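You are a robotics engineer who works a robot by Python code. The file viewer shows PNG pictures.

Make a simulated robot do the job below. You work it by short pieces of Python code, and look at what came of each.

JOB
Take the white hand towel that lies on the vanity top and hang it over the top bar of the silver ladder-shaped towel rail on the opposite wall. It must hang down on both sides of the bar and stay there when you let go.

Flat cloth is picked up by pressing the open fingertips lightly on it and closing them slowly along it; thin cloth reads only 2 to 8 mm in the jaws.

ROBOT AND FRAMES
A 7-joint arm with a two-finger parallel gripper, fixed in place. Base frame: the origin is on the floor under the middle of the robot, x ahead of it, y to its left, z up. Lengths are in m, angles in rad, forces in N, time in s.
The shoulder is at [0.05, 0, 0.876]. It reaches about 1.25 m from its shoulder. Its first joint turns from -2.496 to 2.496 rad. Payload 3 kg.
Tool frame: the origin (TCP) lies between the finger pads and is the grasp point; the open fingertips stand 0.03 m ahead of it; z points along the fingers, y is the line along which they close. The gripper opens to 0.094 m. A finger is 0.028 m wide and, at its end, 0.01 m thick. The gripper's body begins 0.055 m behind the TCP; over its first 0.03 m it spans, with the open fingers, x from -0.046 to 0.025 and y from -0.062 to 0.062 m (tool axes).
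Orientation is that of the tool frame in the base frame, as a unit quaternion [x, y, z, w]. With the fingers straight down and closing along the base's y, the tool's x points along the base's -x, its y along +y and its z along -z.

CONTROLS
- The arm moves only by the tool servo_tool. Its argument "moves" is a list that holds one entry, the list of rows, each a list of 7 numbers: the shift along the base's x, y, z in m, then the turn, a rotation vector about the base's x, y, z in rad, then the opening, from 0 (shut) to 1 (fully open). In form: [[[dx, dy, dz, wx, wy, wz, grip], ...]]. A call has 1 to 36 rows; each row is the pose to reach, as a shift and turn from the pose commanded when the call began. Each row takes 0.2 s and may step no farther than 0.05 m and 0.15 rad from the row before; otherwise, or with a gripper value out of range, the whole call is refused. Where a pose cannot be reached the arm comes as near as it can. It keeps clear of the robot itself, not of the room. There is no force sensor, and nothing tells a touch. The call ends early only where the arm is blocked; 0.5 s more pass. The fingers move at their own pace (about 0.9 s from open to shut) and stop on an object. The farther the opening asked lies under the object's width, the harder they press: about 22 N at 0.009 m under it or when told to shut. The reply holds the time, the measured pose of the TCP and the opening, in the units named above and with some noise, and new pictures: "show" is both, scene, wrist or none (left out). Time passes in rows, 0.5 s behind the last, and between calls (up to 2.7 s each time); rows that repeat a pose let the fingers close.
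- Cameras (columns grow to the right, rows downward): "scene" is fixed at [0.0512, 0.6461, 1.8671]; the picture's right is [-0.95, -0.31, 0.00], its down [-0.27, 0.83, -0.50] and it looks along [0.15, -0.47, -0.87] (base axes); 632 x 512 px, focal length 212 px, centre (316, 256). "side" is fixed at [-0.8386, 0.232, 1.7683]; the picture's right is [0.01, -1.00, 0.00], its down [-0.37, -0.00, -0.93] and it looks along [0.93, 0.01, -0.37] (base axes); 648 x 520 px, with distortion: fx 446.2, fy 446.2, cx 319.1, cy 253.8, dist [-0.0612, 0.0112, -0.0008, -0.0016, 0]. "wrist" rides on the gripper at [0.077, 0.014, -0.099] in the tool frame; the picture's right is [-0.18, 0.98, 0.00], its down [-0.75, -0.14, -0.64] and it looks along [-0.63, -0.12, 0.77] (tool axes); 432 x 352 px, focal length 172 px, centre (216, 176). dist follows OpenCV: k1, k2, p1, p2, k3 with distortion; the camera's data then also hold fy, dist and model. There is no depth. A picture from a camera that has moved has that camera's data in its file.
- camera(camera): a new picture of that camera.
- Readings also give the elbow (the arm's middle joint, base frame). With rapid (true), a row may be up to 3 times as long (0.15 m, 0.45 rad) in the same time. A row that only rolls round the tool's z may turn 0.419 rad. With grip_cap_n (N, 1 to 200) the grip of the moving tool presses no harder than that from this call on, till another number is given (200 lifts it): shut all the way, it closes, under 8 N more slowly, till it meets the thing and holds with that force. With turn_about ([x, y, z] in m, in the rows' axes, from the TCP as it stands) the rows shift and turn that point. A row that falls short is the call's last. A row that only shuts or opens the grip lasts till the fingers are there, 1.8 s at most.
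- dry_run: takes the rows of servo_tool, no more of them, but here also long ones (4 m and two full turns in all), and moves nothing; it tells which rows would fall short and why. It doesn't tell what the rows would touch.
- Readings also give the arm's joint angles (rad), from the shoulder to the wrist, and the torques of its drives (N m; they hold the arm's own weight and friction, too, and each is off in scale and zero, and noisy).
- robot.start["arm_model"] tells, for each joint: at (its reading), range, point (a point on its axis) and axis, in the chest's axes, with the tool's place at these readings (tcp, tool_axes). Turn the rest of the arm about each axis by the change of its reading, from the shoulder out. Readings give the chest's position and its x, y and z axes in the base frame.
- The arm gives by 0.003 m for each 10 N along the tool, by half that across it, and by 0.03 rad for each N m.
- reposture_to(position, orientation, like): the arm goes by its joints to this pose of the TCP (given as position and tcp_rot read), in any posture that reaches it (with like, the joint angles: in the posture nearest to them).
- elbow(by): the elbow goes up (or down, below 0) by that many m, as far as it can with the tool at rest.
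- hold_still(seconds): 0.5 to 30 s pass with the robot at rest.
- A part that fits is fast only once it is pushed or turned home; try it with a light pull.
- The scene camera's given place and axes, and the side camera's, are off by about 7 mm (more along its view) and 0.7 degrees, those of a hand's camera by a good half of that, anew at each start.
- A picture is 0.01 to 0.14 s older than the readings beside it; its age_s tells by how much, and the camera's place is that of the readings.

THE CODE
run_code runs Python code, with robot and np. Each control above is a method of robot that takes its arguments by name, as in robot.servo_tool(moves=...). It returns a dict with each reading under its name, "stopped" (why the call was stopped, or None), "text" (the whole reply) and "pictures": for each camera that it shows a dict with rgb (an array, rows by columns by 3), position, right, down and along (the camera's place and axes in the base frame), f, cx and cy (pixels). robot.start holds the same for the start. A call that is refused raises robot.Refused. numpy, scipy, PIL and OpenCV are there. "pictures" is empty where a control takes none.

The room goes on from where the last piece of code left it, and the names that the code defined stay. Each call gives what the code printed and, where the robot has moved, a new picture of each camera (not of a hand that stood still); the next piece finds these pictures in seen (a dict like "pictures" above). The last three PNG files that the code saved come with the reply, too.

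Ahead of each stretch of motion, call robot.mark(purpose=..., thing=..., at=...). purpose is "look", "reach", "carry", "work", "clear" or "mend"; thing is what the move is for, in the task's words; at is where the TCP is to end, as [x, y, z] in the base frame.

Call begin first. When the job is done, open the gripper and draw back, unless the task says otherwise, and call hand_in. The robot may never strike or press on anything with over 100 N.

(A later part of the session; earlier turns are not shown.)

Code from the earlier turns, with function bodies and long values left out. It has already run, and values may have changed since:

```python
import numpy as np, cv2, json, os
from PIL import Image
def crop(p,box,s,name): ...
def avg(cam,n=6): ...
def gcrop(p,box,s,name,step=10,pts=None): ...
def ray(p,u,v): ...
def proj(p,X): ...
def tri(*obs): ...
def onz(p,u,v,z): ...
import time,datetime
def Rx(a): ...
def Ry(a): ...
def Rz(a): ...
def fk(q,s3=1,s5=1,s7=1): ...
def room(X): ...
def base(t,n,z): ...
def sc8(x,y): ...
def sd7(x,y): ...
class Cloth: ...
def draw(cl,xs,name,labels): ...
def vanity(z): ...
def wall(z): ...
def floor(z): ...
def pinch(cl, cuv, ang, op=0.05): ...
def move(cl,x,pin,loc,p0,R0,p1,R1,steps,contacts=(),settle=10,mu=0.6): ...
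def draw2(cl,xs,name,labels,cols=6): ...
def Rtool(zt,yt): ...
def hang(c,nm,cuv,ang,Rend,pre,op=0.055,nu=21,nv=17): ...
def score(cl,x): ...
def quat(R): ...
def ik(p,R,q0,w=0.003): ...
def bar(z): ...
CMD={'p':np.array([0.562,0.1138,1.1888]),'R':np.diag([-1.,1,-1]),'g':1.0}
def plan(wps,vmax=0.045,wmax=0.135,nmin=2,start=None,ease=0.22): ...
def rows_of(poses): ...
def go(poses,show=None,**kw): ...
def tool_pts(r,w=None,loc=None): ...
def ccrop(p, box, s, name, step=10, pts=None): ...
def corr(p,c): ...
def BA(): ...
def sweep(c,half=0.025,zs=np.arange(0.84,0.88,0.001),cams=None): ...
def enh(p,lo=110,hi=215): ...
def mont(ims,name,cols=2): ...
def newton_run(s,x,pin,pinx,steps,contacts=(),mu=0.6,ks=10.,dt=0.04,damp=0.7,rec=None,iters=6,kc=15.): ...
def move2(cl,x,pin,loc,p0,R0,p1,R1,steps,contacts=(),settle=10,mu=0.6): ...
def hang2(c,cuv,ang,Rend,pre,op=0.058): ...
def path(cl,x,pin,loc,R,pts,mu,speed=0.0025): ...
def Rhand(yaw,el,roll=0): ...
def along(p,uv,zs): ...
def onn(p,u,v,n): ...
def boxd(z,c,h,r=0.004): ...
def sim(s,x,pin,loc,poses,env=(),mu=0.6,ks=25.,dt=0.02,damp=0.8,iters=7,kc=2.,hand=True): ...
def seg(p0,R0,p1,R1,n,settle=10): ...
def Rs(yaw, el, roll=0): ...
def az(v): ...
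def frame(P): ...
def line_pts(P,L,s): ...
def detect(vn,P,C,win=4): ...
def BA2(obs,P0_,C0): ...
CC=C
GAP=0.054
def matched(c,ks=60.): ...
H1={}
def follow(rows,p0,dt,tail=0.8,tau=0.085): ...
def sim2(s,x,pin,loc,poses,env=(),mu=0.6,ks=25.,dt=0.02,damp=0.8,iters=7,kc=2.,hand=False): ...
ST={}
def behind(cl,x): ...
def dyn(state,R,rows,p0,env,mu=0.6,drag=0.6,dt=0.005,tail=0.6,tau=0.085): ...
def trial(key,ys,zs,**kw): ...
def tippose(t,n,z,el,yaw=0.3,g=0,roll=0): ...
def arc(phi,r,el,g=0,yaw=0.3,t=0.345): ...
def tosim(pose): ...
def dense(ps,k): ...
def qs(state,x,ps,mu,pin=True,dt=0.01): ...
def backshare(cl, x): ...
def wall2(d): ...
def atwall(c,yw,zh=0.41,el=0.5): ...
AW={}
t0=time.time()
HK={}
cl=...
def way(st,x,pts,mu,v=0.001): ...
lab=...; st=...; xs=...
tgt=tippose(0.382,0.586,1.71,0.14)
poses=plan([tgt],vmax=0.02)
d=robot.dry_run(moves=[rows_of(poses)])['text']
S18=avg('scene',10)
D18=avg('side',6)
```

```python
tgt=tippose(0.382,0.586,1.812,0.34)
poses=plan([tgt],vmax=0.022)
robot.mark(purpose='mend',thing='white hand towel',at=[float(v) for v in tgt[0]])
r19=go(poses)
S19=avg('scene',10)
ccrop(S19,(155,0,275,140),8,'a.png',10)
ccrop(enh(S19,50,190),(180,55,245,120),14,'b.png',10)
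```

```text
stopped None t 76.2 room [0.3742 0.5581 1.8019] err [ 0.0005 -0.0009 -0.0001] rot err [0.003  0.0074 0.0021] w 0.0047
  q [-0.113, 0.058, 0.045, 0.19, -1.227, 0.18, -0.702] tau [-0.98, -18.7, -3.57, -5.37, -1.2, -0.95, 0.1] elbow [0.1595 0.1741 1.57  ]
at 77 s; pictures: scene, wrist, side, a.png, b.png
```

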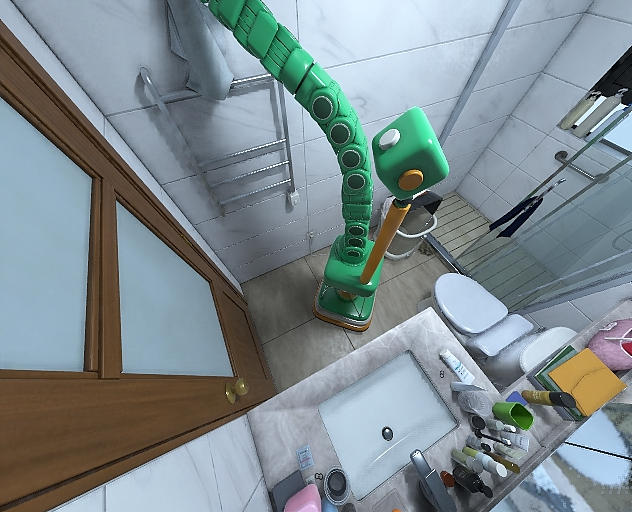

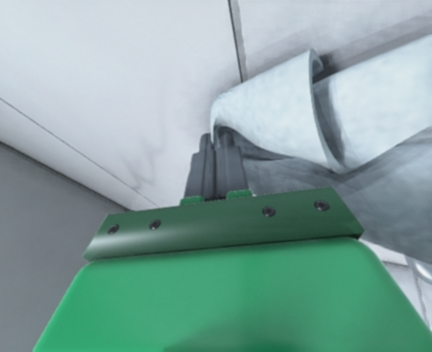

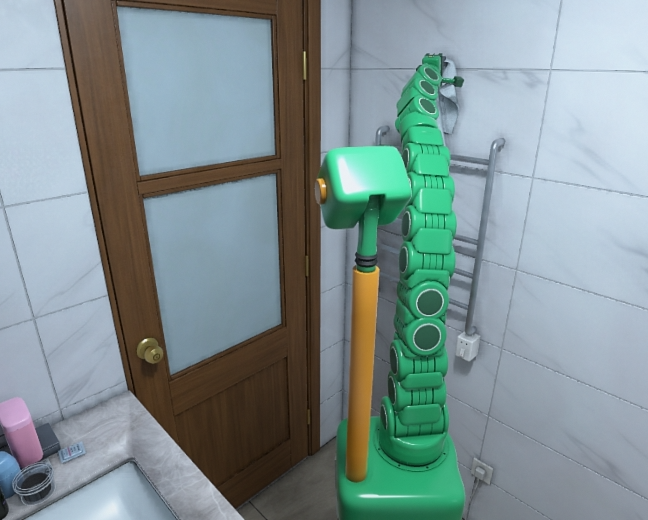

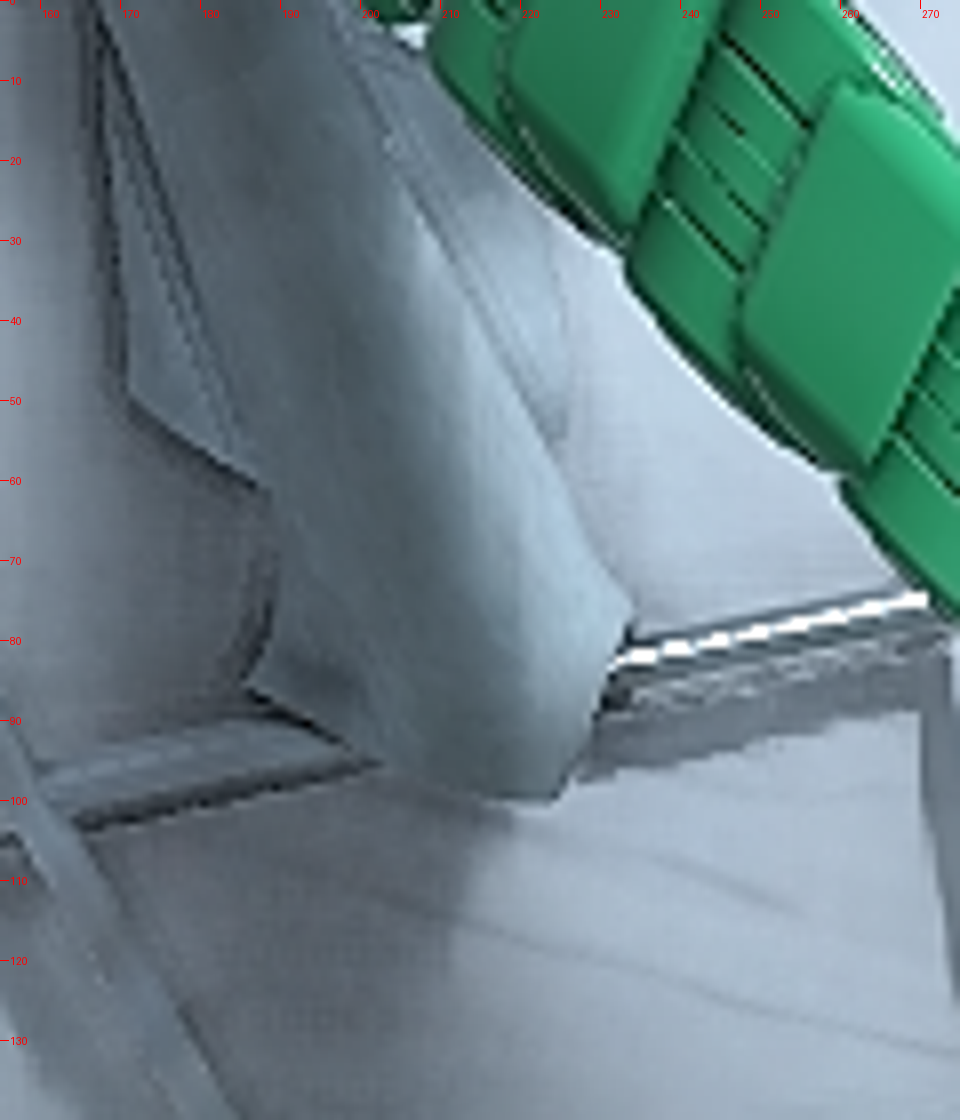

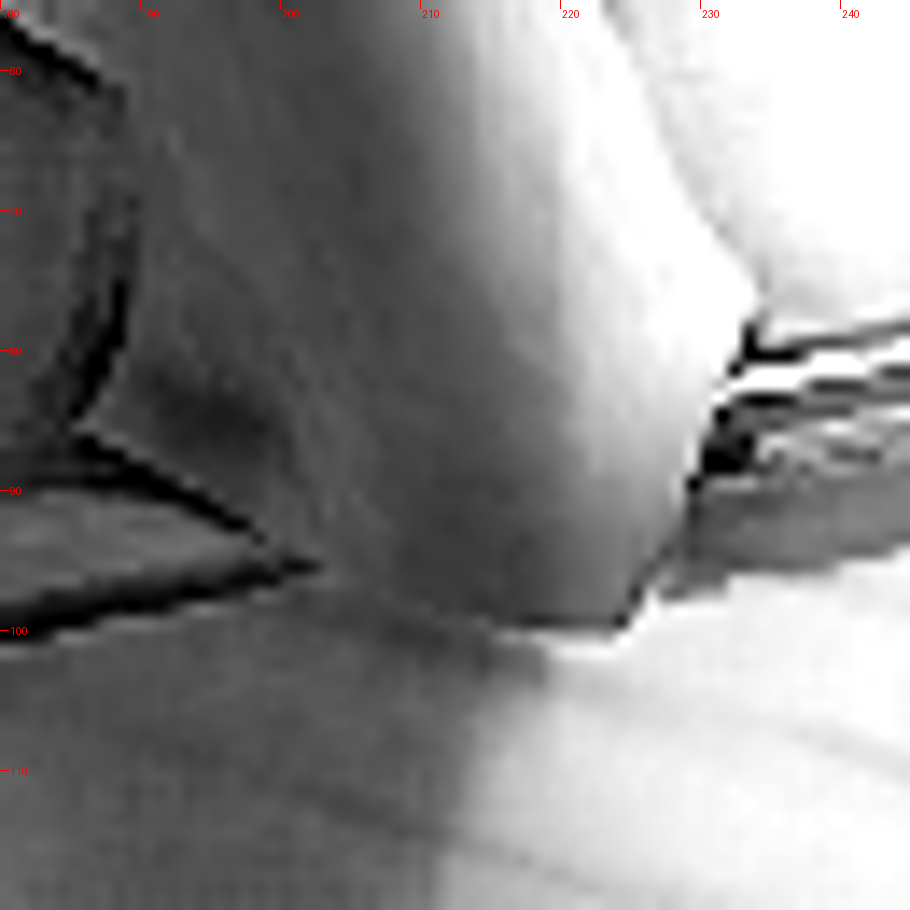

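```python
def margin(st,x,p0_,rows,R=None,mu=1.0,dt=0.008,tail=0.45,env=None,tau=0.085):
    cl=st[0];R=Rs(0.3,0.5) if R is None else R
    ts,Pth=follow(np.array(rows,float),np.array(p0_,float),dt,tail,tau)
    x,h=sim2(cl,x,st[2],st[3],((p,R) for p in Pth),env=env or [wall],mu=mu,ks=100.,dt=dt,damp=1-0.5*dt,iters=3,kc=10.);h=np.array(h)
    e=h[:,cl.idx[-1]];ys=[]
    for j in range(e.shape[1]):
        k=np.where(e[:,j,2]>0.006)[0]
        ys.append(e[min(k[-1]+1,len(e)-1),j,1] if len(k) else np.nan)
    return np.array(ys),h,ts,Pth
t0=time.time();FR={}
for key,(st,x,pB) in AW.items():
    R0=Rs(0.3,0.5);pA=np.array([0,-0.179,0.442])
    x=sim(st[0],x,st[2],st[3],seg(pB,R0,pA,R0,40,60),env=[wall],mu=0.5,ks=100.,hand=False,dt=0.03,damp=0.7);FR[key]=(st,x,pA)
    ys,h,ts,Pth=margin(st,x,pA,[[0,-0.103,0.426],[0,-0.024,0.41],[0,-0.024,0.328],[0,-0.023,0.275]])
    print(key,'second try as run: edge y at the bar (D_lower..tip)',np.round(ys[::2],3))
print(time.time()-t0)
```

```text
(0.02, 0.0) second try as run: edge y at the bar (D_lower..tip) [-0.002 -0.003 -0.007 -0.025 -0.046 -0.025 -0.002 -0.005 -0.001 -0.03 ]
(0.02, 0.5) second try as run: edge y at the bar (D_lower..tip) [-0.002 -0.003 -0.014 -0.039 -0.04  -0.012 -0.002 -0.004 -0.002 -0.001]
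(0.025, 0.0) second try as run: edge y at the bar (D_lower..tip) [-0.002 -0.003 -0.012 -0.034 -0.056 -0.062 -0.027 -0.003 -0.012 -0.023]
(0.025, -0.5) second try as run: edge y at the bar (D_lower..tip) [-0.003 -0.002 -0.002 -0.014 -0.041 -0.054 -0.023 -0.003 -0.002 -0.034]
15.864811182022095
at 77 s; pictures: none, as the robot has not moved
```

```python
def attempt(st,x,p0_,rows,mu=0.9,dt=0.007,tail=0.6,tau=0.085):
    cl=st[0];R=Rs(0.3,0.5);ts,Pth=follow(np.array(rows,float),np.array(p0_,float),dt,tail,tau)
    x,h=sim2(cl,x,st[2],st[3],((p,R) for p in Pth),env=[wall,bar],mu=mu,ks=100.,dt=dt,damp=1-0.5*dt,iters=3,kc=30.);h=np.array(h)
    e=h[:,cl.idx[-1]];ok=[]
    for j in range(e.shape[1]):
        k=np.where(e[:,j,2]>0.0)[0]
        ok.append(e[-1,j,2]<0 and e[min(k[-1]+1,len(e)-1),j,1]>-GAP if len(k) else e[-1,j,1]>-GAP)
    return round(float(np.mean(ok)),2),x
y0=-0.019
CAND={
 'out5 in drop':[[0,-0.045,0.365],[0,-0.07,0.365],[0,y0,0.36],[0,y0,0.32],[0,y0,0.27],[0,y0,0.25]],
 'out8 in drop':[[0,-0.06,0.365],[0,-0.10,0.365],[0,y0,0.36],[0,y0,0.32],[0,y0,0.26],[0,y0,0.25]],
 'out8 in fastdrop':[[0,-0.06,0.365],[0,-0.10,0.365],[0,y0,0.36],[0,y0,0.28],[0,y0,0.25]],
 'out8 in2 drop':[[0,-0.06,0.365],[0,-0.10,0.365],[0,-0.06,0.365],[0,y0,0.35],[0,y0,0.28],[0,y0,0.25]],
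 'up out12 in2':[[0,-0.08,0.39],[0,-0.14,0.40],[0,-0.09,0.39],[0,y0,0.37],[0,y0,0.29],[0,y0,0.25]],
 'left drag':[[-0.03,y0,0.365],[-0.06,y0,0.35],[-0.09,y0,0.32],[-0.12,y0,0.28],[-0.13,y0,0.25]],
 'right drag':[[0.03,y0,0.365],[0.06,y0,0.35],[0.09,y0,0.32],[0.12,y0,0.28],[0.13,y0,0.25]],
 'plain':[[0,y0,0.34],[0,y0,0.31],[0,y0,0.28],[0,y0,0.25]]}
t0=time.time();OUT={}
for nm,rows in CAND.items():
    o=[]
    for key,(st,x,pC) in HK.items():
        s_,xx=attempt(st,x,pC,rows);o.append(s_);OUT[nm,key]=xx
    print(nm,o,round(time.time()-t0))
```

```text
out5 in drop [0.37, 0.42, 0.32] 13
out8 in drop [0.37, 0.26, 0.42] 26
out8 in fastdrop [0.05, 0.21, 0.42] 37
out8 in2 drop [0.16, 0.21, 0.21] 50
up out12 in2 [0.37, 0.32, 0.63] 63
left drag [1.0, 1.0, 0.21] 76
right drag [0.37, 0.47, 0.47] 88
plain [0.0, 0.11, 0.21] 100
at 77 s; pictures: none, as the robot has not moved
```

```python
def rowsto(pts,v):
    out=[]
    for a,b in zip(pts[:-1],pts[1:]):
        a=np.array(a,float);b=np.array(b,float);n=max(1,int(round(np.linalg.norm(b-a)/v)));out+=[a+(b-a)*(k+1)/n for k in range(n)]
    return out
t0=time.time();CA={}
for key,(st,x,pC) in HK.items():
    s_,x=attempt(st,x,pC,rowsto([pC,[0,y0,0.30]],0.03),tail=0.4,dt=0.01)
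    s2,x=attempt(st,x,[0,y0,0.30],rowsto([[0,y0,0.30],[0.04,y0,0.355],[0.11,y0,0.36]],0.025),tail=0.7,dt=0.01)
    CA[key]=(st,x-[0.11,0,0],np.array([0,y0,0.36]));print(key,s_,'tip',x[st[0].idx[-1,-1]],'front',x[st[0].idx[-1],1].min())
C2={'as before':CAND['left drag'],
 'slow':rowsto([[0,y0,0.36],[-0.04,y0,0.36],[-0.14,y0,0.26]],0.018),
 'longer flat':rowsto([[0,y0,0.36],[-0.06,y0,0.358],[-0.16,y0,0.28],[-0.165,y0,0.25]],0.035),
 'fast':rowsto([[0,y0,0.36],[-0.045,y0,0.36],[-0.15,y0,0.25]],0.048)}
for nm,rows in C2.items():
    o=[]
    for key,(st,x,pC) in CA.items():
        s_,xx=attempt(st,x,pC,rows,dt=0.008,tail=0.5);o.append(s_);OUT[nm,key]=xx
    print(nm,o,round(time.time()-t0))
xs=[CA[k][1] for k in CA]+[OUT['as before',k]+[0.1,0,0] for k in CA];draw2(st[0],xs,'a.png',['']*6,6);Image.open('a.png').resize((1584,416),Image.LANCZOS).save('a.png')
```

```text
(0.02, 0.0) 0.32 tip [ 0.1491 -0.0252 -0.0129] front -0.10290174425924992
(0.02, 0.5) 0.0 tip [ 0.1624 -0.0145 -0.0133] front -0.10006774904221374
(0.025, -0.5) 0.21 tip [ 0.0841 -0.0298 -0.018 ] front -0.07564662436622813
as before [0.63, 0.42, 0.32] 23
slow [0.32, 0.32, 0.32] 39
longer flat [0.32, 1.0, 0.32] 52
fast [0.0, 1.0, 0.32] 60
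at 77 s; pictures: a.png
```

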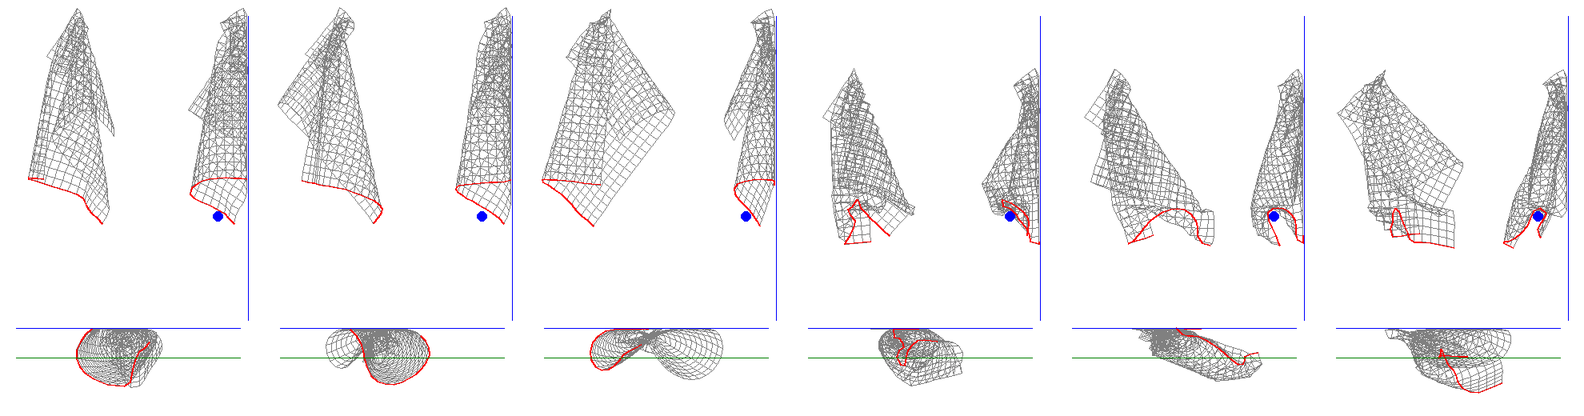

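```python
tgt=tippose(0.385,0.586,1.896,0.68)
poses=plan([tgt],vmax=0.016,wmax=0.07);d=robot.dry_run(moves=[rows_of(poses)])['text'];print(len(poses),d)
if d.startswith('every row'):
    robot.mark(purpose='mend',thing='white hand towel',at=[float(v) for v in tgt[0]])
    r20=go(poses)
    S20=avg('scene',12);D20=avg('side',8)
    ccrop(S20,(145,0,265,140),8,'a.png',10)
    ccrop(enh(S20,50,190),(175,45,250,110),13,'b.png',10)
    ccrop(D20,(400,20,500,180),6,'c.png',10)
```

```text
7 every row is in reach
stopped None t 78.6 room [0.3781 0.561  1.8773] err [-0.     -0.0027  0.0002] rot err [0.0063 0.005  0.0001] w 0.0047
  q [0.251, 0.106, -0.073, 0.136, -1.445, 0.101, -0.194] tau [0.42, -8.61, 8.76, 1.3, -0.58, 1.1, 0.12] elbow [0.1999 0.2166 1.5538]
at 79 s; pictures: scene, wrist, side, a.png, b.png, c.png
```

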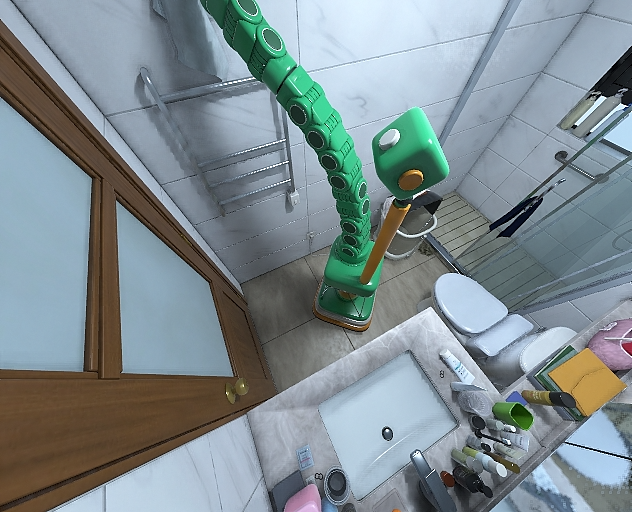

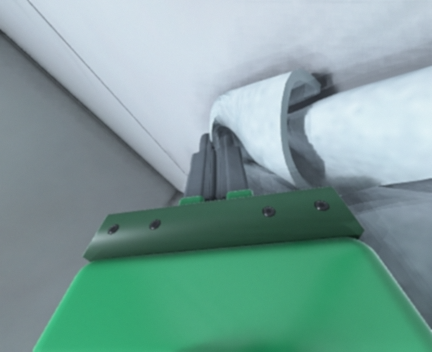

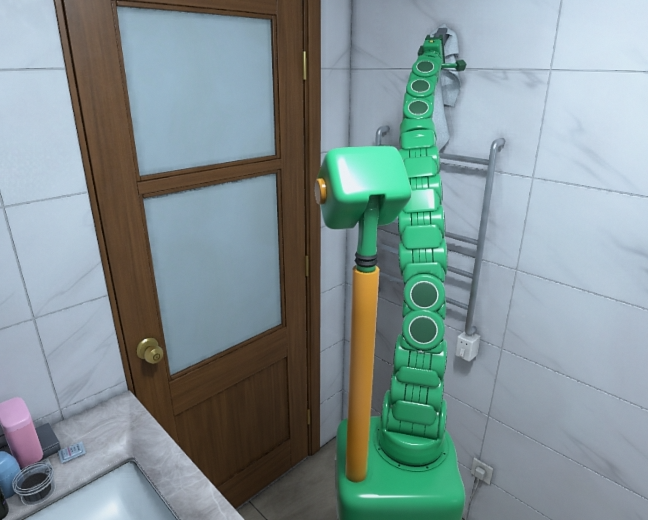

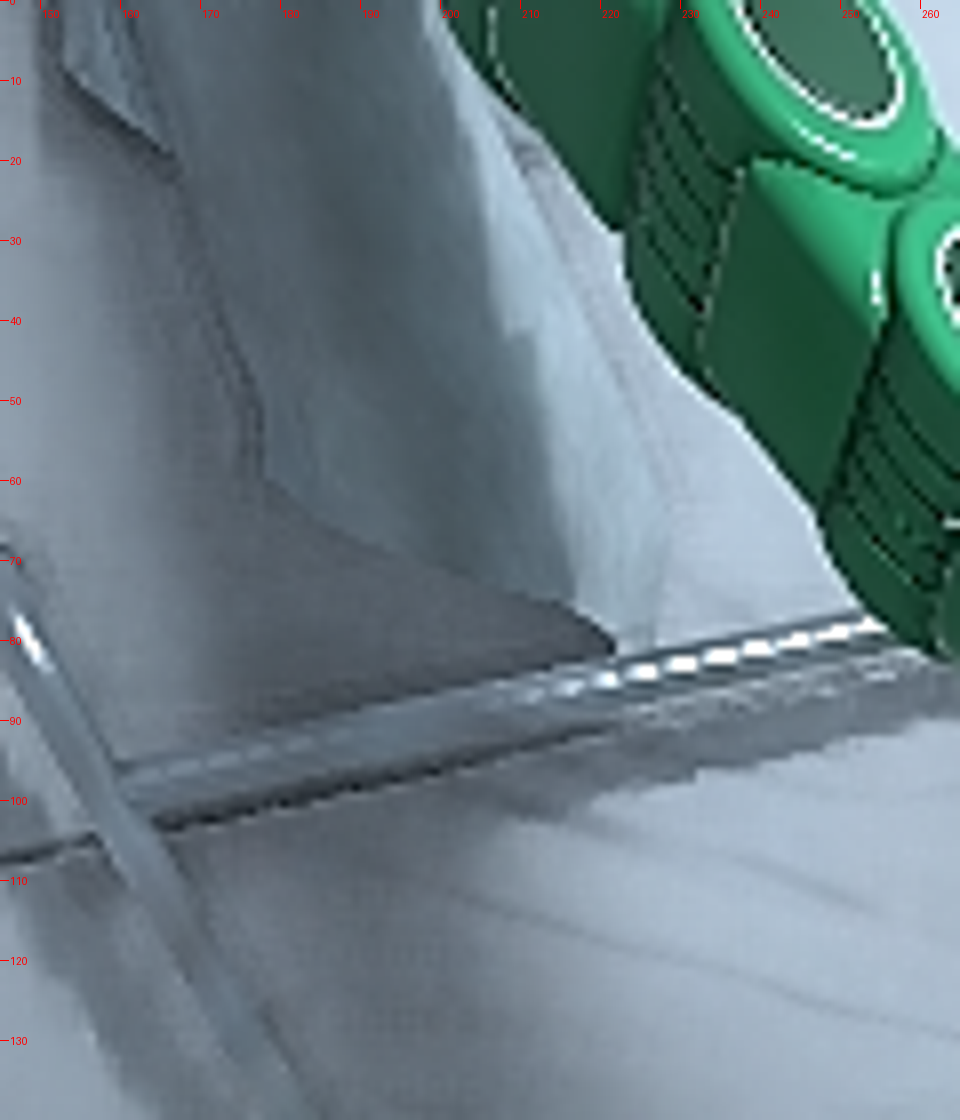

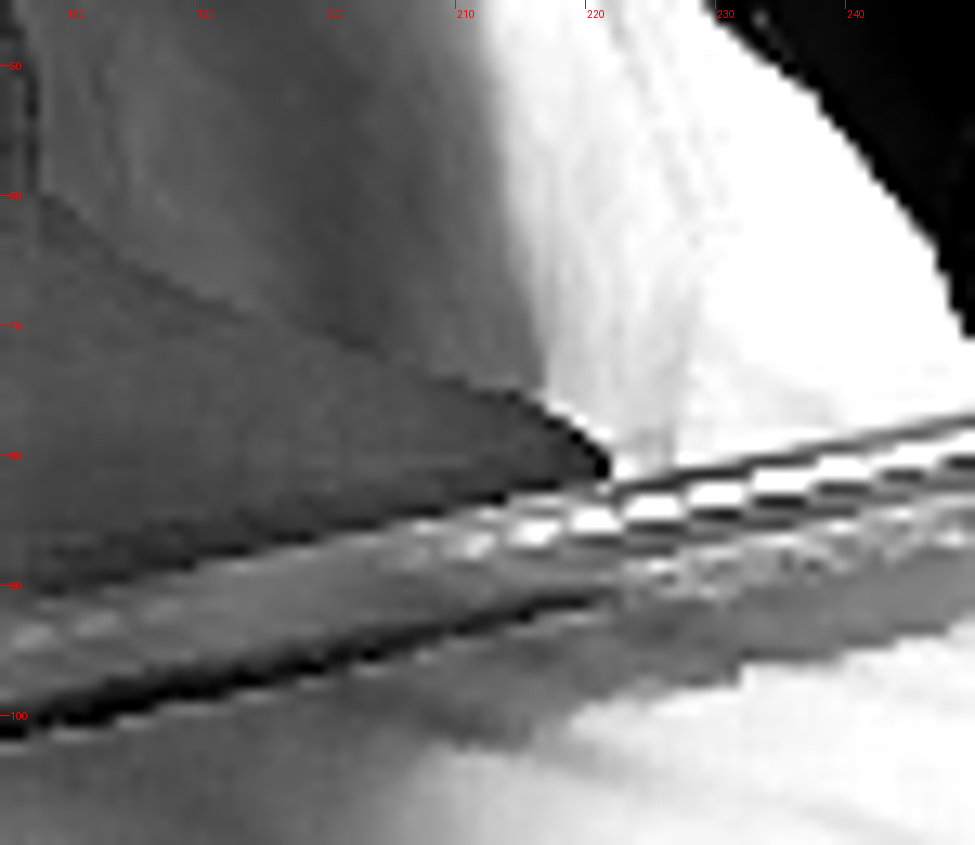

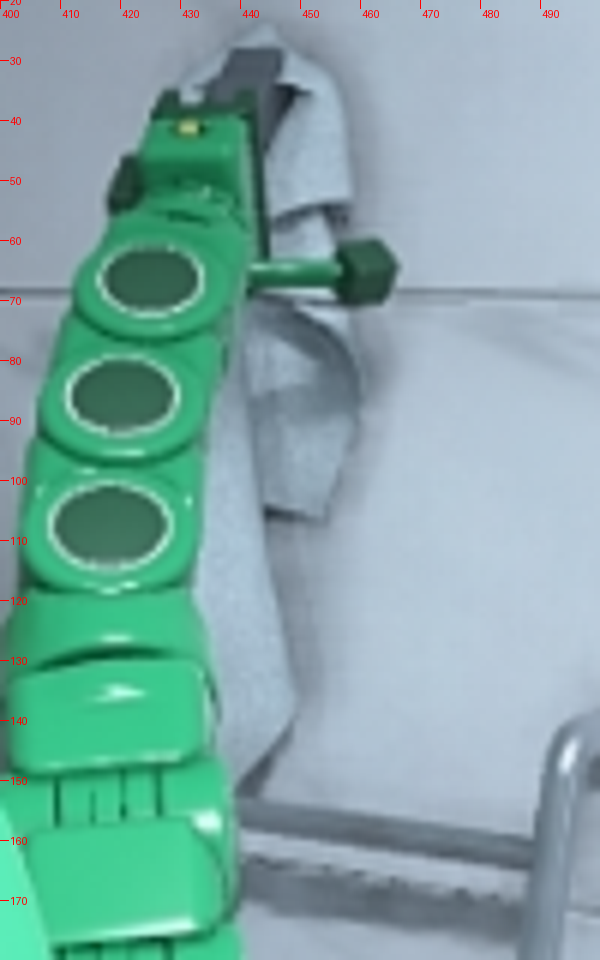

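```python
s20=corr(S20,CC[0]);d20=corr(D20,CC[1])
X,e=tri((s20,(228.5,63)),(d20,(449,137)));print('bulge',room(X),e)
for uv in [(226.5,81),(227.5,72)]:
    for b in [(440,152.5),(444.5,145)]:
        X,e=tri((s20,uv),(d20,b));print(uv,b,room(X),e)
tip20=np.array(r20['position'])+0.03*CMD['R'][:,2]
for uv in [(178,60),(193,69),(212,75),(225,83)]:
    P_=np.array([onn(s20,*uv,n) for n in (0.53,0.555,0.58)]);print(uv,room(P_),np.linalg.norm(P_-tip20,axis=1))
```

```text
bulge [0.3292 0.5795 1.5707] [0.0049, 0.0049]
(226.5, 81) (440, 152.5) [0.355  0.5777 1.5204] [0.0019, 0.0019]
(226.5, 81) (444.5, 145) [0.351  0.5853 1.5319] [0.0158, 0.0158]
(227.5, 72) (440, 152.5) [0.3454 0.569  1.5346] [0.0108, 0.0108]
(227.5, 72) (444.5, 145) [0.3419 0.5789 1.5455] [0.0029, 0.0029]
(178, 60) [[0.4856 0.53   1.6093]
 [0.4854 0.555  1.6025]
 [0.4853 0.58   1.5956]] [0.3086 0.3117 0.3168]
(193, 69) [[0.4536 0.53   1.5825]
 [0.4526 0.555  1.575 ]
 [0.4516 0.58   1.5674]] [0.3255 0.3295 0.3354]
(212, 75) [[0.4027 0.53   1.5587]
 [0.4003 0.555  1.5505]
 [0.398  0.58   1.5424]] [0.3421 0.3471 0.354 ]
(225, 83) [[0.3689 0.53   1.5305]
 [0.3657 0.555  1.5216]
 [0.3624 0.58   1.5127]] [0.3698 0.3761 0.3841]
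at 79 s; pictures: none, as the robot has not moved
```

```python
wps=[tippose(0.403,0.582,1.868,0.66),tippose(0.42,0.582,1.805,0.56)]
poses=plan(wps,vmax=0.016,wmax=0.07);d=robot.dry_run(moves=[rows_of(poses)])['text'];print(len(poses),d)
if d.startswith('every row'):
    robot.mark(purpose='carry',thing='white hand towel',at=[float(v) for v in poses[-1][0]])
    r21=go(poses)
    S21=avg('scene',10);D21=avg('side',6)
    ccrop(S21,(140,0,260,140),8,'a.png',10)
    ccrop(D21,(390,40,490,200),6,'c.png',10)
```

```text
8 every row is in reach
stopped None t 81.1 room [0.4142 0.5566 1.7869] err [ 0.0017 -0.0011 -0.0022] rot err [ 0.0004 -0.0002  0.0002] w 0.0048
  q [0.435, 0.047, -0.204, 0.232, -1.597, 0.099, 0.325] tau [-1.53, -17.77, 7.18, -5.33, -0.59, 0.45, 0.05] elbow [0.221  0.16   1.5401]
at 82 s; pictures: scene, wrist, side, a.png, c.png
```

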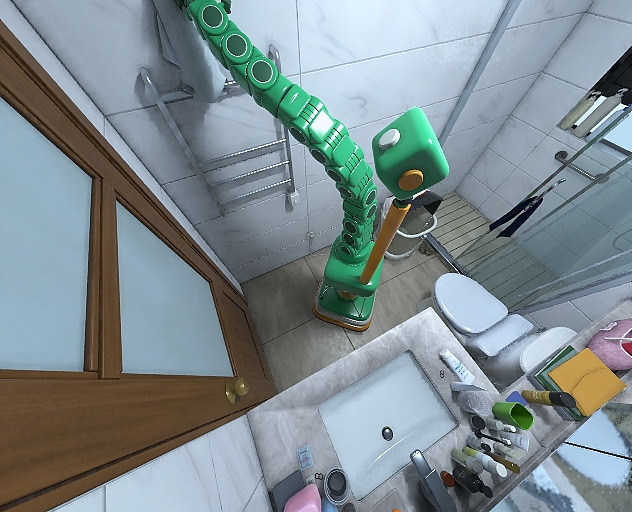

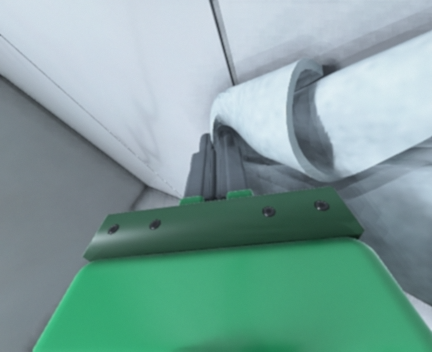

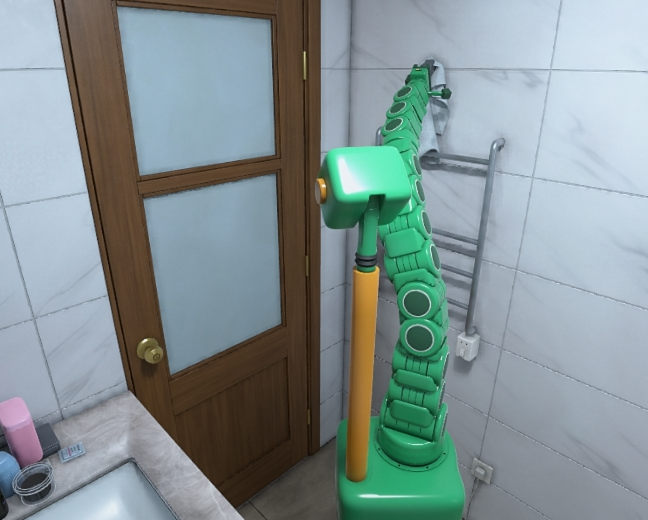

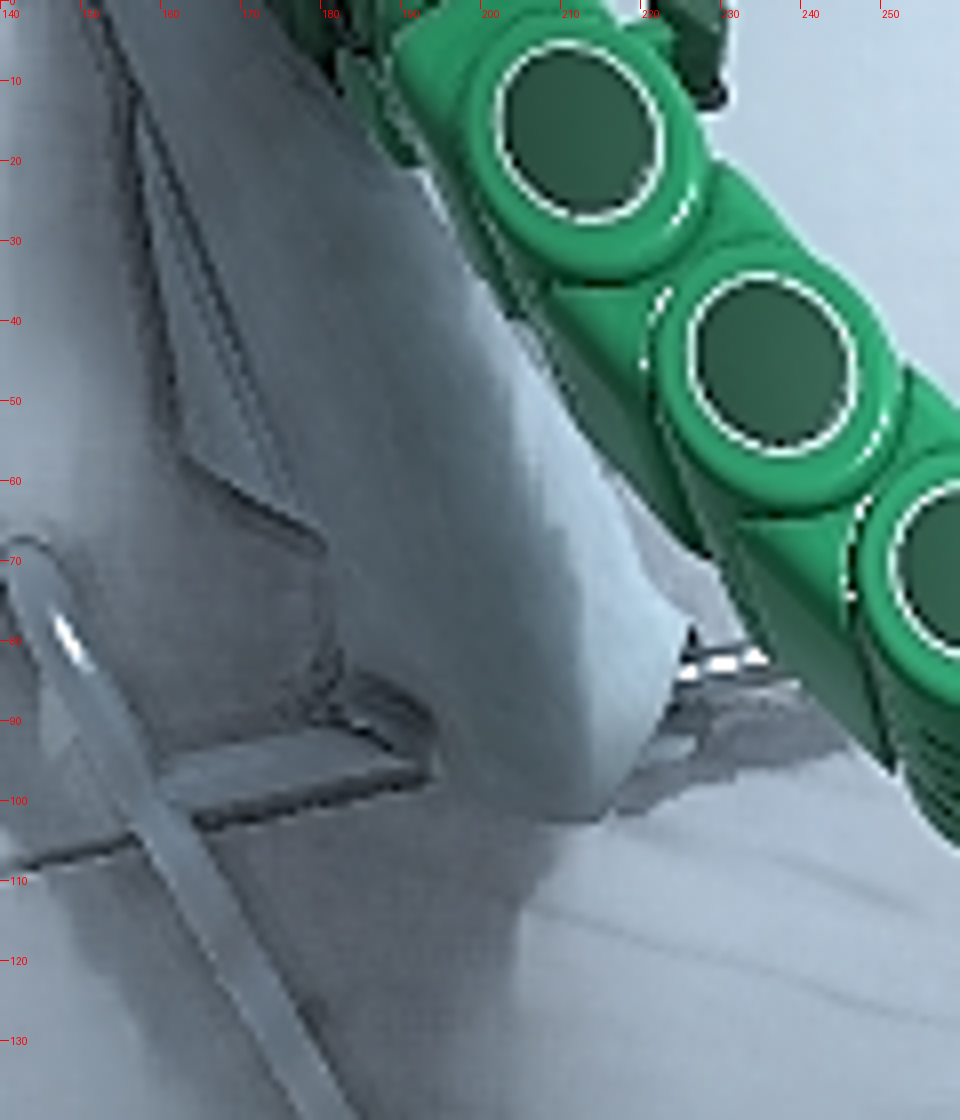

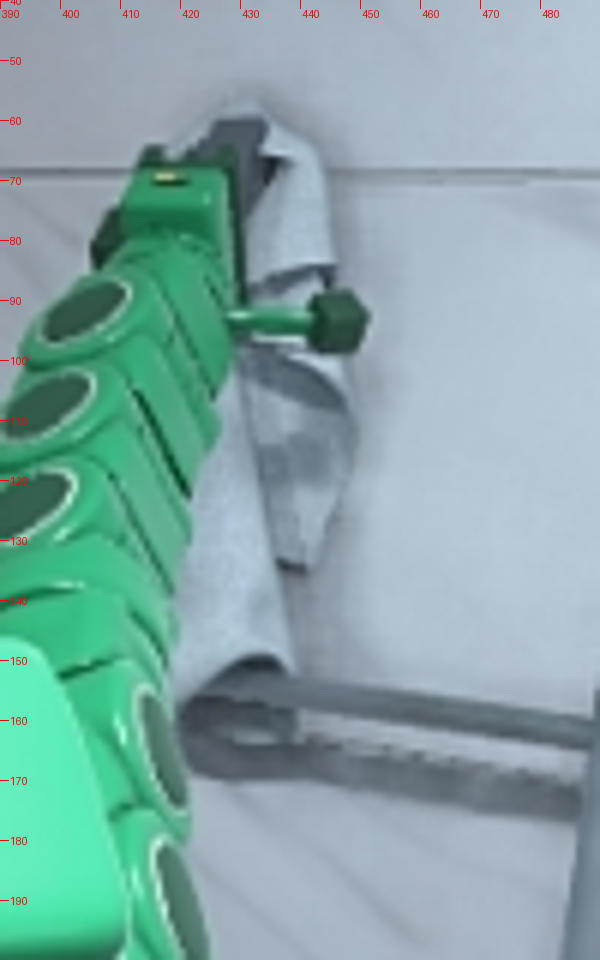

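```python
def attemptR(st,x,start,rows,mu=0.9,dt=0.009,tail=0.5,tau=0.085):
    # rows: [x,y,z,yaw,el,roll]
    cl=st[0];A=np.array(rows,float);s0=np.array(start,float)
    ts,Pth=follow(A[:,:3],s0[:3].copy(),dt,tail,tau);_,An=follow(A[:,3:],s0[3:].copy(),dt,tail,tau)
    x,h=sim2(cl,x,st[2],st[3],((p,Rs(*a)) for p,a in zip(Pth,An)),env=[wall,bar],mu=mu,ks=100.,dt=dt,damp=1-0.6*dt,iters=3,kc=25.);h=np.array(h)
    e=h[:,cl.idx[-1]];ok=[]
    for j in range(e.shape[1]):
        k=np.where(e[:,j,2]>0.0)[0]
        ok.append(e[-1,j,2]<0 and e[min(k[-1]+1,len(e)-1),j,1]>-GAP if len(k) else e[-1,j,1]>-GAP)
    return round(float(np.mean(ok)),2),x,h
def rows6(pts,v):
    out=[]
    for a,b in zip(pts[:-1],pts[1:]):
        a=np.array(a,float);b=np.array(b,float);n=max(1,int(round(max(np.linalg.norm((b-a)[:3])/v,abs(b-a)[3:].max()/0.14))));out+=[a+(b-a)*(k+1)/n for k in range(n)]
    return out
S0=[0,-0.017,0.41,0.3,0.5,0];y0=-0.019
C3={'long drag':rows6([S0,[-0.03,y0,0.37,0.3,0.5,0],[-0.09,y0,0.362,0.3,0.5,0],[-0.2,y0,0.26,0.3,0.5,0]],0.04),
    'long drag + yaw':rows6([S0,[-0.03,y0,0.37,0.2,0.5,0],[-0.09,y0,0.362,-0.1,0.5,0],[-0.2,y0,0.26,-0.2,0.5,0]],0.04),
    'long drag + roll+':rows6([S0,[-0.03,y0,0.37,0.3,0.5,0.2],[-0.09,y0,0.362,0.3,0.5,0.6],[-0.2,y0,0.26,0.3,0.5,0.7]],0.04),
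    'long drag + roll-':rows6([S0,[-0.03,y0,0.37,0.3,0.5,-0.2],[-0.09,y0,0.362,0.3,0.5,-0.6],[-0.2,y0,0.26,0.3,0.5,-0.7]],0.04),
    'flat ramp':rows6([S0,[-0.02,y0,0.375,0.3,0.5,0],[-0.2,y0,0.285,0.3,0.5,0],[-0.21,y0,0.26,0.3,0.5,0]],0.045)}
t0=time.time()
for nm,rows in C3.items():
    o=[]
    for key,(st,x,pB) in AW.items():
        s_,xx,h=attemptR(st,x,S0,rows);o.append(s_);OUT[nm,key]=xx
    print(nm,len(rows),o,round(time.time()-t0))
```

```text
long drag 7 [0.26, 0.32, 0.79, 1.0] 14
long drag + yaw 7 [0.42, 0.0, 1.0, 1.0] 27
long drag + roll+ 8 [0.37, 0.42, 0.32, 1.0] 43
long drag + roll- 8 [0.26, 0.47, 1.0, 0.32] 58
flat ramp 6 [0.42, 0.37, 0.32, 0.68] 70
at 82 s; pictures: none, as the robot has not moved
```

```python
import threading
def clearance(st,x,p0_,rows,mu=0.9,tau=0.085,dt=0.01):
    cl=st[0];R=Rs(0.3,0.5);ts,Pth=follow(np.array(rows,float),np.array(p0_,float),dt,0.25,tau)
    x,h=sim2(cl,x,st[2],st[3],((p,R) for p in Pth),env=[wall],mu=mu,ks=100.,dt=dt,damp=1-0.4*dt,iters=2,kc=5.);e=np.array(h)[:,cl.idx[-1]]
    dy=e[...,1]+GAP;dz=e[...,2];out=[]
    for j in range(e.shape[1]):
        k=np.where((dz[:,j]<0)&(dy[:,j]>0))[0];k=k[0]+1 if len(k) else len(e)
        a,b=dy[:k,j],dz[:k,j]
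        sd=np.where((a>0)&(b>0),np.hypot(a,b),np.maximum(a,b));m=sd.min()
        if k==len(e) and not(dy[-1,j]>0 and dz[-1,j]<0): m=min(m,max(dy[-1,j],-0.04)) if dz[-1,j]>0 else m
        out.append(m)
    out=np.array(out);out[-1]+=0.016;out[-2]+=0.01;out[-3]+=0.005
    return out.min()
def mkrows(v):
    D,f,zs,zm,zc,d1,d2,lat=v;ye=-0.026
    return np.array([0,ye-D,zs]),[[lat*f,ye-D*(1-f),zm],[lat,ye,zc],[lat*1.2,ye,zc-d1],[lat*1.2,ye,max(zc-d1-d2,0.2)],[lat*1.2,ye,0.2]]
FRS=[]
for key in [(0.02,0.0),(0.02,0.5),(0.025,0.0)]:
    st,x,pA=FR[key];FRS.append((st,x-pA))
def evalv(v,taus=(0.085,)):
    p,rows=mkrows(v);return [clearance(st,x+p,p,rows,tau=t) for st,x in FRS for t in taus]
t0=time.time();v0=np.array([0.155,0.5,0.442,0.426,0.41,0.082,0.053,0]);print(evalv(v0),time.time()-t0)
LO=np.array([0.10,0.3,0.40,0.36,0.33,0.03,0.03,-0.08]);HI=np.array([0.26,0.6,0.45,0.44,0.42,0.14,0.14,0.08])
SR=[];STOP=False
def search():
    rng=np.random.default_rng(0)
    for it in range(330):
        if STOP: break
        if it<70: v=rng.uniform(LO,HI)
        else:
            top=sorted(SR,key=lambda r:-r[0])[:8];A=np.array([r[1] for r in top]);v=np.clip(A[rng.integers(4)]+rng.normal(size=8)*(A.std(0)*0.7+(HI-LO)*0.04),LO,HI)
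        if v[0]*(1-v[1])>0.14: v[1]=1-0.14/v[0]
        o=evalv(v);SR.append((0.5*np.mean(o)+0.5*np.min(o),v,o))
th=threading.Thread(target=search);th.start();time.sleep(90)
for r_ in sorted(SR,key=lambda r:-r[0])[:5]: print(round(r_[0],4),r_[1],np.round(r_[2],3))
print(len(SR))
```

```text
[np.float64(-0.016813917847075262), np.float64(-0.06083792703377063), np.float64(-0.06949977932450202)] 3.697274684906006
0.0045 [ 0.1126  0.4958  0.4137  0.4162  0.4149  0.0439  0.1251 -0.0705] [0.011 0.006 0.002]
0.0001 [ 0.1985  0.4151  0.4499  0.4385  0.3917  0.1016  0.1057 -0.0178] [-0.001  0.     0.006]
-0.002 [ 0.1705  0.5864  0.425   0.394   0.3858  0.1395  0.1344 -0.0064] [-0.003 -0.001  0.002]
-0.0038 [ 0.2309  0.488   0.448   0.3896  0.3797  0.0953  0.1233 -0.0567] [-0.005 -0.001 -0.001]
-0.0066 [0.241  0.4532 0.4172 0.4396 0.3584 0.0501 0.1268 0.05  ] [-0.007 -0.006 -0.004]
25
at 82 s; pictures: none, as the robot has not moved
```

```python
th.join(400)
for r_ in sorted(SR,key=lambda r:-r[0])[:10]: print(round(r_[0],4),r_[1],np.round(r_[2],3))
print(len(SR))
```

```text
0.0223 [ 0.1144  0.4988  0.4073  0.3988  0.4102  0.0842  0.14   -0.0407] [0.022 0.025 0.022]
0.021 [ 0.1211  0.494   0.4135  0.4016  0.4162  0.1028  0.1199 -0.0341] [0.021 0.022 0.022]
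0.02 [ 0.1456  0.4821  0.4181  0.4134  0.4047  0.0829  0.14   -0.0293] [0.019 0.022 0.022]
0.0199 [ 0.1374  0.5019  0.4181  0.402   0.4134  0.1043  0.14   -0.0346] [0.019 0.022 0.022]
0.0197 [ 0.1344  0.5114  0.4088  0.398   0.4124  0.085   0.14   -0.0398] [0.021 0.02  0.019]
0.0197 [ 0.1267  0.5072  0.4152  0.4016  0.4129  0.1038  0.1394 -0.0416] [0.019 0.023 0.021]
0.0194 [ 0.1587  0.4645  0.4168  0.4244  0.4066  0.0855  0.14   -0.0428] [0.018 0.022 0.02 ]
0.0194 [ 0.1297  0.5241  0.4153  0.3902  0.4118  0.0992  0.1245 -0.0358] [0.021 0.019 0.022]
0.0186 [ 0.141   0.4892  0.4157  0.4112  0.4111  0.0881  0.1212 -0.0274] [0.018 0.018 0.021]
0.0185 [ 0.1421  0.4481  0.4167  0.4232  0.4052  0.0714  0.1263 -0.0229] [0.018 0.021 0.019]
135
at 82 s; pictures: none, as the robot has not moved
```

```python
STOP=True;th.join()
top=sorted(SR,key=lambda r:-r[0])[:12];print(np.mean([r[1] for r in top],0),np.std([r[1] for r in top],0),len(SR))
t0=time.time()
ALL=[(st,x-pA) for st,x,pA in FR.values()]+[(ST[k][0],ST[k][0][1]) for k in [(0.02,-1.2)]]
def mk2(D=0.13,zs=0.412,zm=0.405,zc=0.41,d1=0.09,d2=0.125,lat=-0.04,ye=-0.031,yb=-0.035):
    return np.array([0,ye-D,zs]),[[lat*0.5,ye-D*0.5,zm],[lat,ye,zc],[lat*1.2,yb,zc-d1],[lat*1.2,yb,zc-d1-d2],[lat*1.2,ye,0.185]]
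for nm,kw in [('base',{}),('slower drop',dict(d1=0.085,d2=0.09)),('low',dict(zc=0.395,zm=0.40)),('high',dict(zc=0.425,zm=0.42,zs=0.425))]:
    p,rows=mk2(**kw)
    for tau,mu in ((0.085,0.9),(0.06,0.9),(0.11,0.9),(0.085,0.5)):
        if nm!='base' and (tau,mu)!=(0.085,0.9): continue
        print(nm,tau,mu,np.round([clearance(st,x+p,p,rows,tau=tau,mu=mu) for st,x in ALL],3))
p,rows=mk2();print('with bar',[attempt(st,x+p,p,rows,tail=0.5)[0] for st,x in ALL],time.time()-t0)
```

```text
[ 0.1279  0.4937  0.4131  0.4043  0.4118  0.0896  0.1343 -0.0413] [0.016  0.0135 0.0047 0.0046 0.0047 0.0078 0.0065 0.0077] 172
base 0.085 0.9 [ 0.018  0.022  0.021  0.012 -0.005]
base 0.06 0.9 [0.022 0.02  0.02  0.01  0.006]
base 0.11 0.9 [ 0.013  0.014  0.01   0.013 -0.014]
base 0.085 0.5 [ 0.017  0.022  0.006  0.011 -0.005]
slower drop 0.085 0.9 [ 0.018  0.014  0.016  0.005 -0.003]
low 0.085 0.9 [ 0.005  0.013  0.009  0.012 -0.012]
high 0.085 0.9 [0.018 0.015 0.017 0.006 0.002]
with bar [1.0, 1.0, 1.0, 1.0, 0.58] 61.84749913215637
at 82 s; pictures: none, as the robot has not moved
```

```python
wps=[tippose(0.385,0.56,1.895,0.58),tippose(0.34,0.50,1.932,0.56),tippose(0.305,0.442,1.937,0.52)]
poses=plan(wps,vmax=0.03,wmax=0.1,ease=0.3);d=robot.dry_run(moves=[rows_of(poses)])['text'];print(len(poses),d);print(np.array([room(p[0]+0.03*p[1][:,2]) for p in poses]))
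if d.startswith('every row'):
    robot.mark(purpose='mend',thing='white hand towel',at=[float(v) for v in poses[-1][0]])
    r22=go(poses)
```

```text
13 every row is in reach
[[0.419  0.5817 1.8084]
 [0.4159 0.5807 1.8187]
 [0.4106 0.5788 1.8358]
 [0.4025 0.5747 1.8593]
 [0.3916 0.5665 1.8837]
 [0.3784 0.5527 1.9039]
 [0.3637 0.5342 1.9185]
 [0.3487 0.5131 1.9282]
 [0.334  0.4905 1.9339]
 [0.3211 0.4695 1.9362]
 [0.3121 0.4542 1.9368]
 [0.3068 0.4451 1.937 ]
 [0.305  0.442  1.937 ]]
stopped None t 84.5 room [0.2976 0.4166 1.9204] err [ 0.0003 -0.0005 -0.0017] rot err [-0.0012 -0.0034 -0.0014] w 0.0048
  q [-0.155, 0.009, 0.007, 0.164, -1.157, 0.195, -0.85] tau [-1.93, -12.57, -3.68, -3.55, -0.87, -1.28, 0.21] elbow [0.1087 0.0925 1.596 ]
at 85 s; pictures: scene, wrist, side
```

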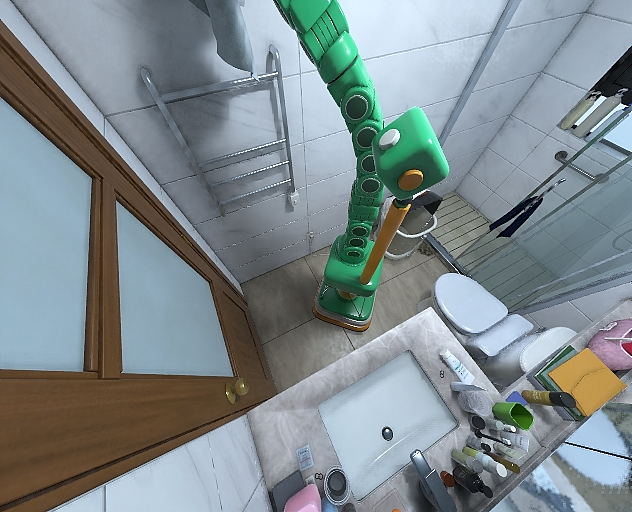

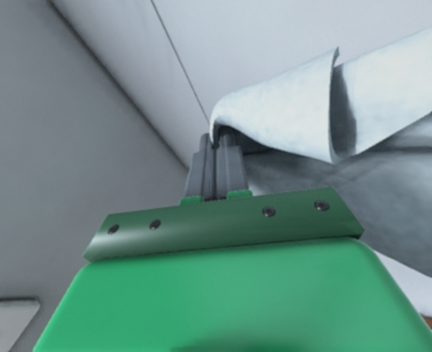

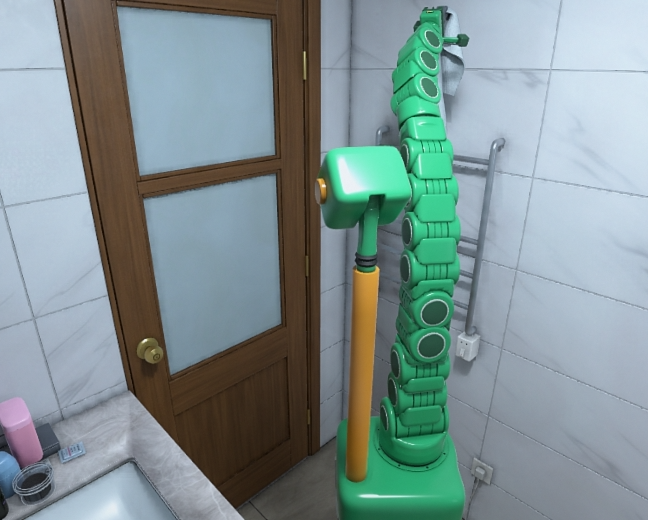

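```python
import inspect
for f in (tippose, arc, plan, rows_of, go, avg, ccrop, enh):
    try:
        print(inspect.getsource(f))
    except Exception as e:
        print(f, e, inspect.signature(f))
ps=avg('scene',6); pd=avg('side',6); pw=avg('wrist',6)
print(type(ps))
```

```text
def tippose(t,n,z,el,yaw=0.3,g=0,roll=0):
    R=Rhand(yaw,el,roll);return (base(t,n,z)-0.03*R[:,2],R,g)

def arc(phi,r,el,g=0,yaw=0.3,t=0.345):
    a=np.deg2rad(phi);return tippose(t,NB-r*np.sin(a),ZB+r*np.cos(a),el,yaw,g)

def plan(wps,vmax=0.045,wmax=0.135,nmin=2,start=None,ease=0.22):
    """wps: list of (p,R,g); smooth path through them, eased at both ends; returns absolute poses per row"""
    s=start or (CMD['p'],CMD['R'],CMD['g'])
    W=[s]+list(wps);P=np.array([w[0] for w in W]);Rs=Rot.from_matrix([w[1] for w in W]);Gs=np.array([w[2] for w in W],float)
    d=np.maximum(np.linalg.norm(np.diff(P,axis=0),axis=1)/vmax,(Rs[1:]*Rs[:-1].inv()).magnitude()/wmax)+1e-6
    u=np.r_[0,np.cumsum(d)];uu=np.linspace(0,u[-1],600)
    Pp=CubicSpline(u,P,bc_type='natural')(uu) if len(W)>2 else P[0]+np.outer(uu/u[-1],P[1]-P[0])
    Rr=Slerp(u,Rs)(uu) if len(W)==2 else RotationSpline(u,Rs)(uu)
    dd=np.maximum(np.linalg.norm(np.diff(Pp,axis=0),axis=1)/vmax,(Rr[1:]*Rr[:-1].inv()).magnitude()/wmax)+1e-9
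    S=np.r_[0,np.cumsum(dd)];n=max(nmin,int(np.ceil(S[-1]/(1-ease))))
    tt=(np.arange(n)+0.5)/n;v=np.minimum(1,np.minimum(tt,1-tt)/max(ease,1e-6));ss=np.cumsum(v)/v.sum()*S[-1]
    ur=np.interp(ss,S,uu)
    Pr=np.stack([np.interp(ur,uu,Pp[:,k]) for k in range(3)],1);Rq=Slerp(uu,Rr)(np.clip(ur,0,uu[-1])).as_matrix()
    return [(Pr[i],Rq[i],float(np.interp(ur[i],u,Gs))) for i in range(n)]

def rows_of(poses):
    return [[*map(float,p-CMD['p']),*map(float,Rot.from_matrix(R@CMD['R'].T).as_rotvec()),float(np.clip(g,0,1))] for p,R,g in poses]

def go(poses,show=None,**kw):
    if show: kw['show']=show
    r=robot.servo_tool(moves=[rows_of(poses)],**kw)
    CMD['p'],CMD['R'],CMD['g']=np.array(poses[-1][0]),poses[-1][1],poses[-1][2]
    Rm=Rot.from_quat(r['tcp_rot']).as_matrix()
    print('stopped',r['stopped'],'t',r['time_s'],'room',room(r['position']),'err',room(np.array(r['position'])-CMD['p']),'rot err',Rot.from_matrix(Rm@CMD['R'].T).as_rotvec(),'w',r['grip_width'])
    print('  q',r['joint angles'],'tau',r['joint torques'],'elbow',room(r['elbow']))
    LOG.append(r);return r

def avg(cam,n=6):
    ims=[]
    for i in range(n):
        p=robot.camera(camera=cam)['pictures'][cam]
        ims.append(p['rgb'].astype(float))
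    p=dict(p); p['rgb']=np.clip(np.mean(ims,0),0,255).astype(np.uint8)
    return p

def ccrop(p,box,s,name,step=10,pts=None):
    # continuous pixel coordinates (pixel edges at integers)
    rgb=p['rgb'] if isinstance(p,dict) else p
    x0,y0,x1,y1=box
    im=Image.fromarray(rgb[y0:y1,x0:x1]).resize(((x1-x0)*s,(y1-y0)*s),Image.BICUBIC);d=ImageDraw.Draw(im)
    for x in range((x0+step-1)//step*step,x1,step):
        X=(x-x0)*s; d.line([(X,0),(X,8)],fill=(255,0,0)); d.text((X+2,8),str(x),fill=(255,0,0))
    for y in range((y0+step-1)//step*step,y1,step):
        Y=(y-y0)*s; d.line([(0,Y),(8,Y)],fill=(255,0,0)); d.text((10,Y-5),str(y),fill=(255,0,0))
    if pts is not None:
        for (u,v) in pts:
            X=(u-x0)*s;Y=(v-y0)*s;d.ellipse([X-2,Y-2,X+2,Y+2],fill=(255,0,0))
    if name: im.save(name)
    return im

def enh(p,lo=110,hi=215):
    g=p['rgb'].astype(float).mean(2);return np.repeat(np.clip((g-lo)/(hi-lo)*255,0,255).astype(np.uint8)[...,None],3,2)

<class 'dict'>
at 88 s; pictures: none, as the robot has not moved
```

```python
from PIL import Image
ccrop(ps,(155,0,325,170),6,'a_scene.png')
ccrop(pd,(330,0,560,260),4,'a_side.png')
Image.fromarray(pw['rgb']).resize((864,704),Image.BICUBIC).save('a_wrist.png')
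```

```text
at 88 s; pictures: a_scene.png, a_side.png, a_wrist.png
```

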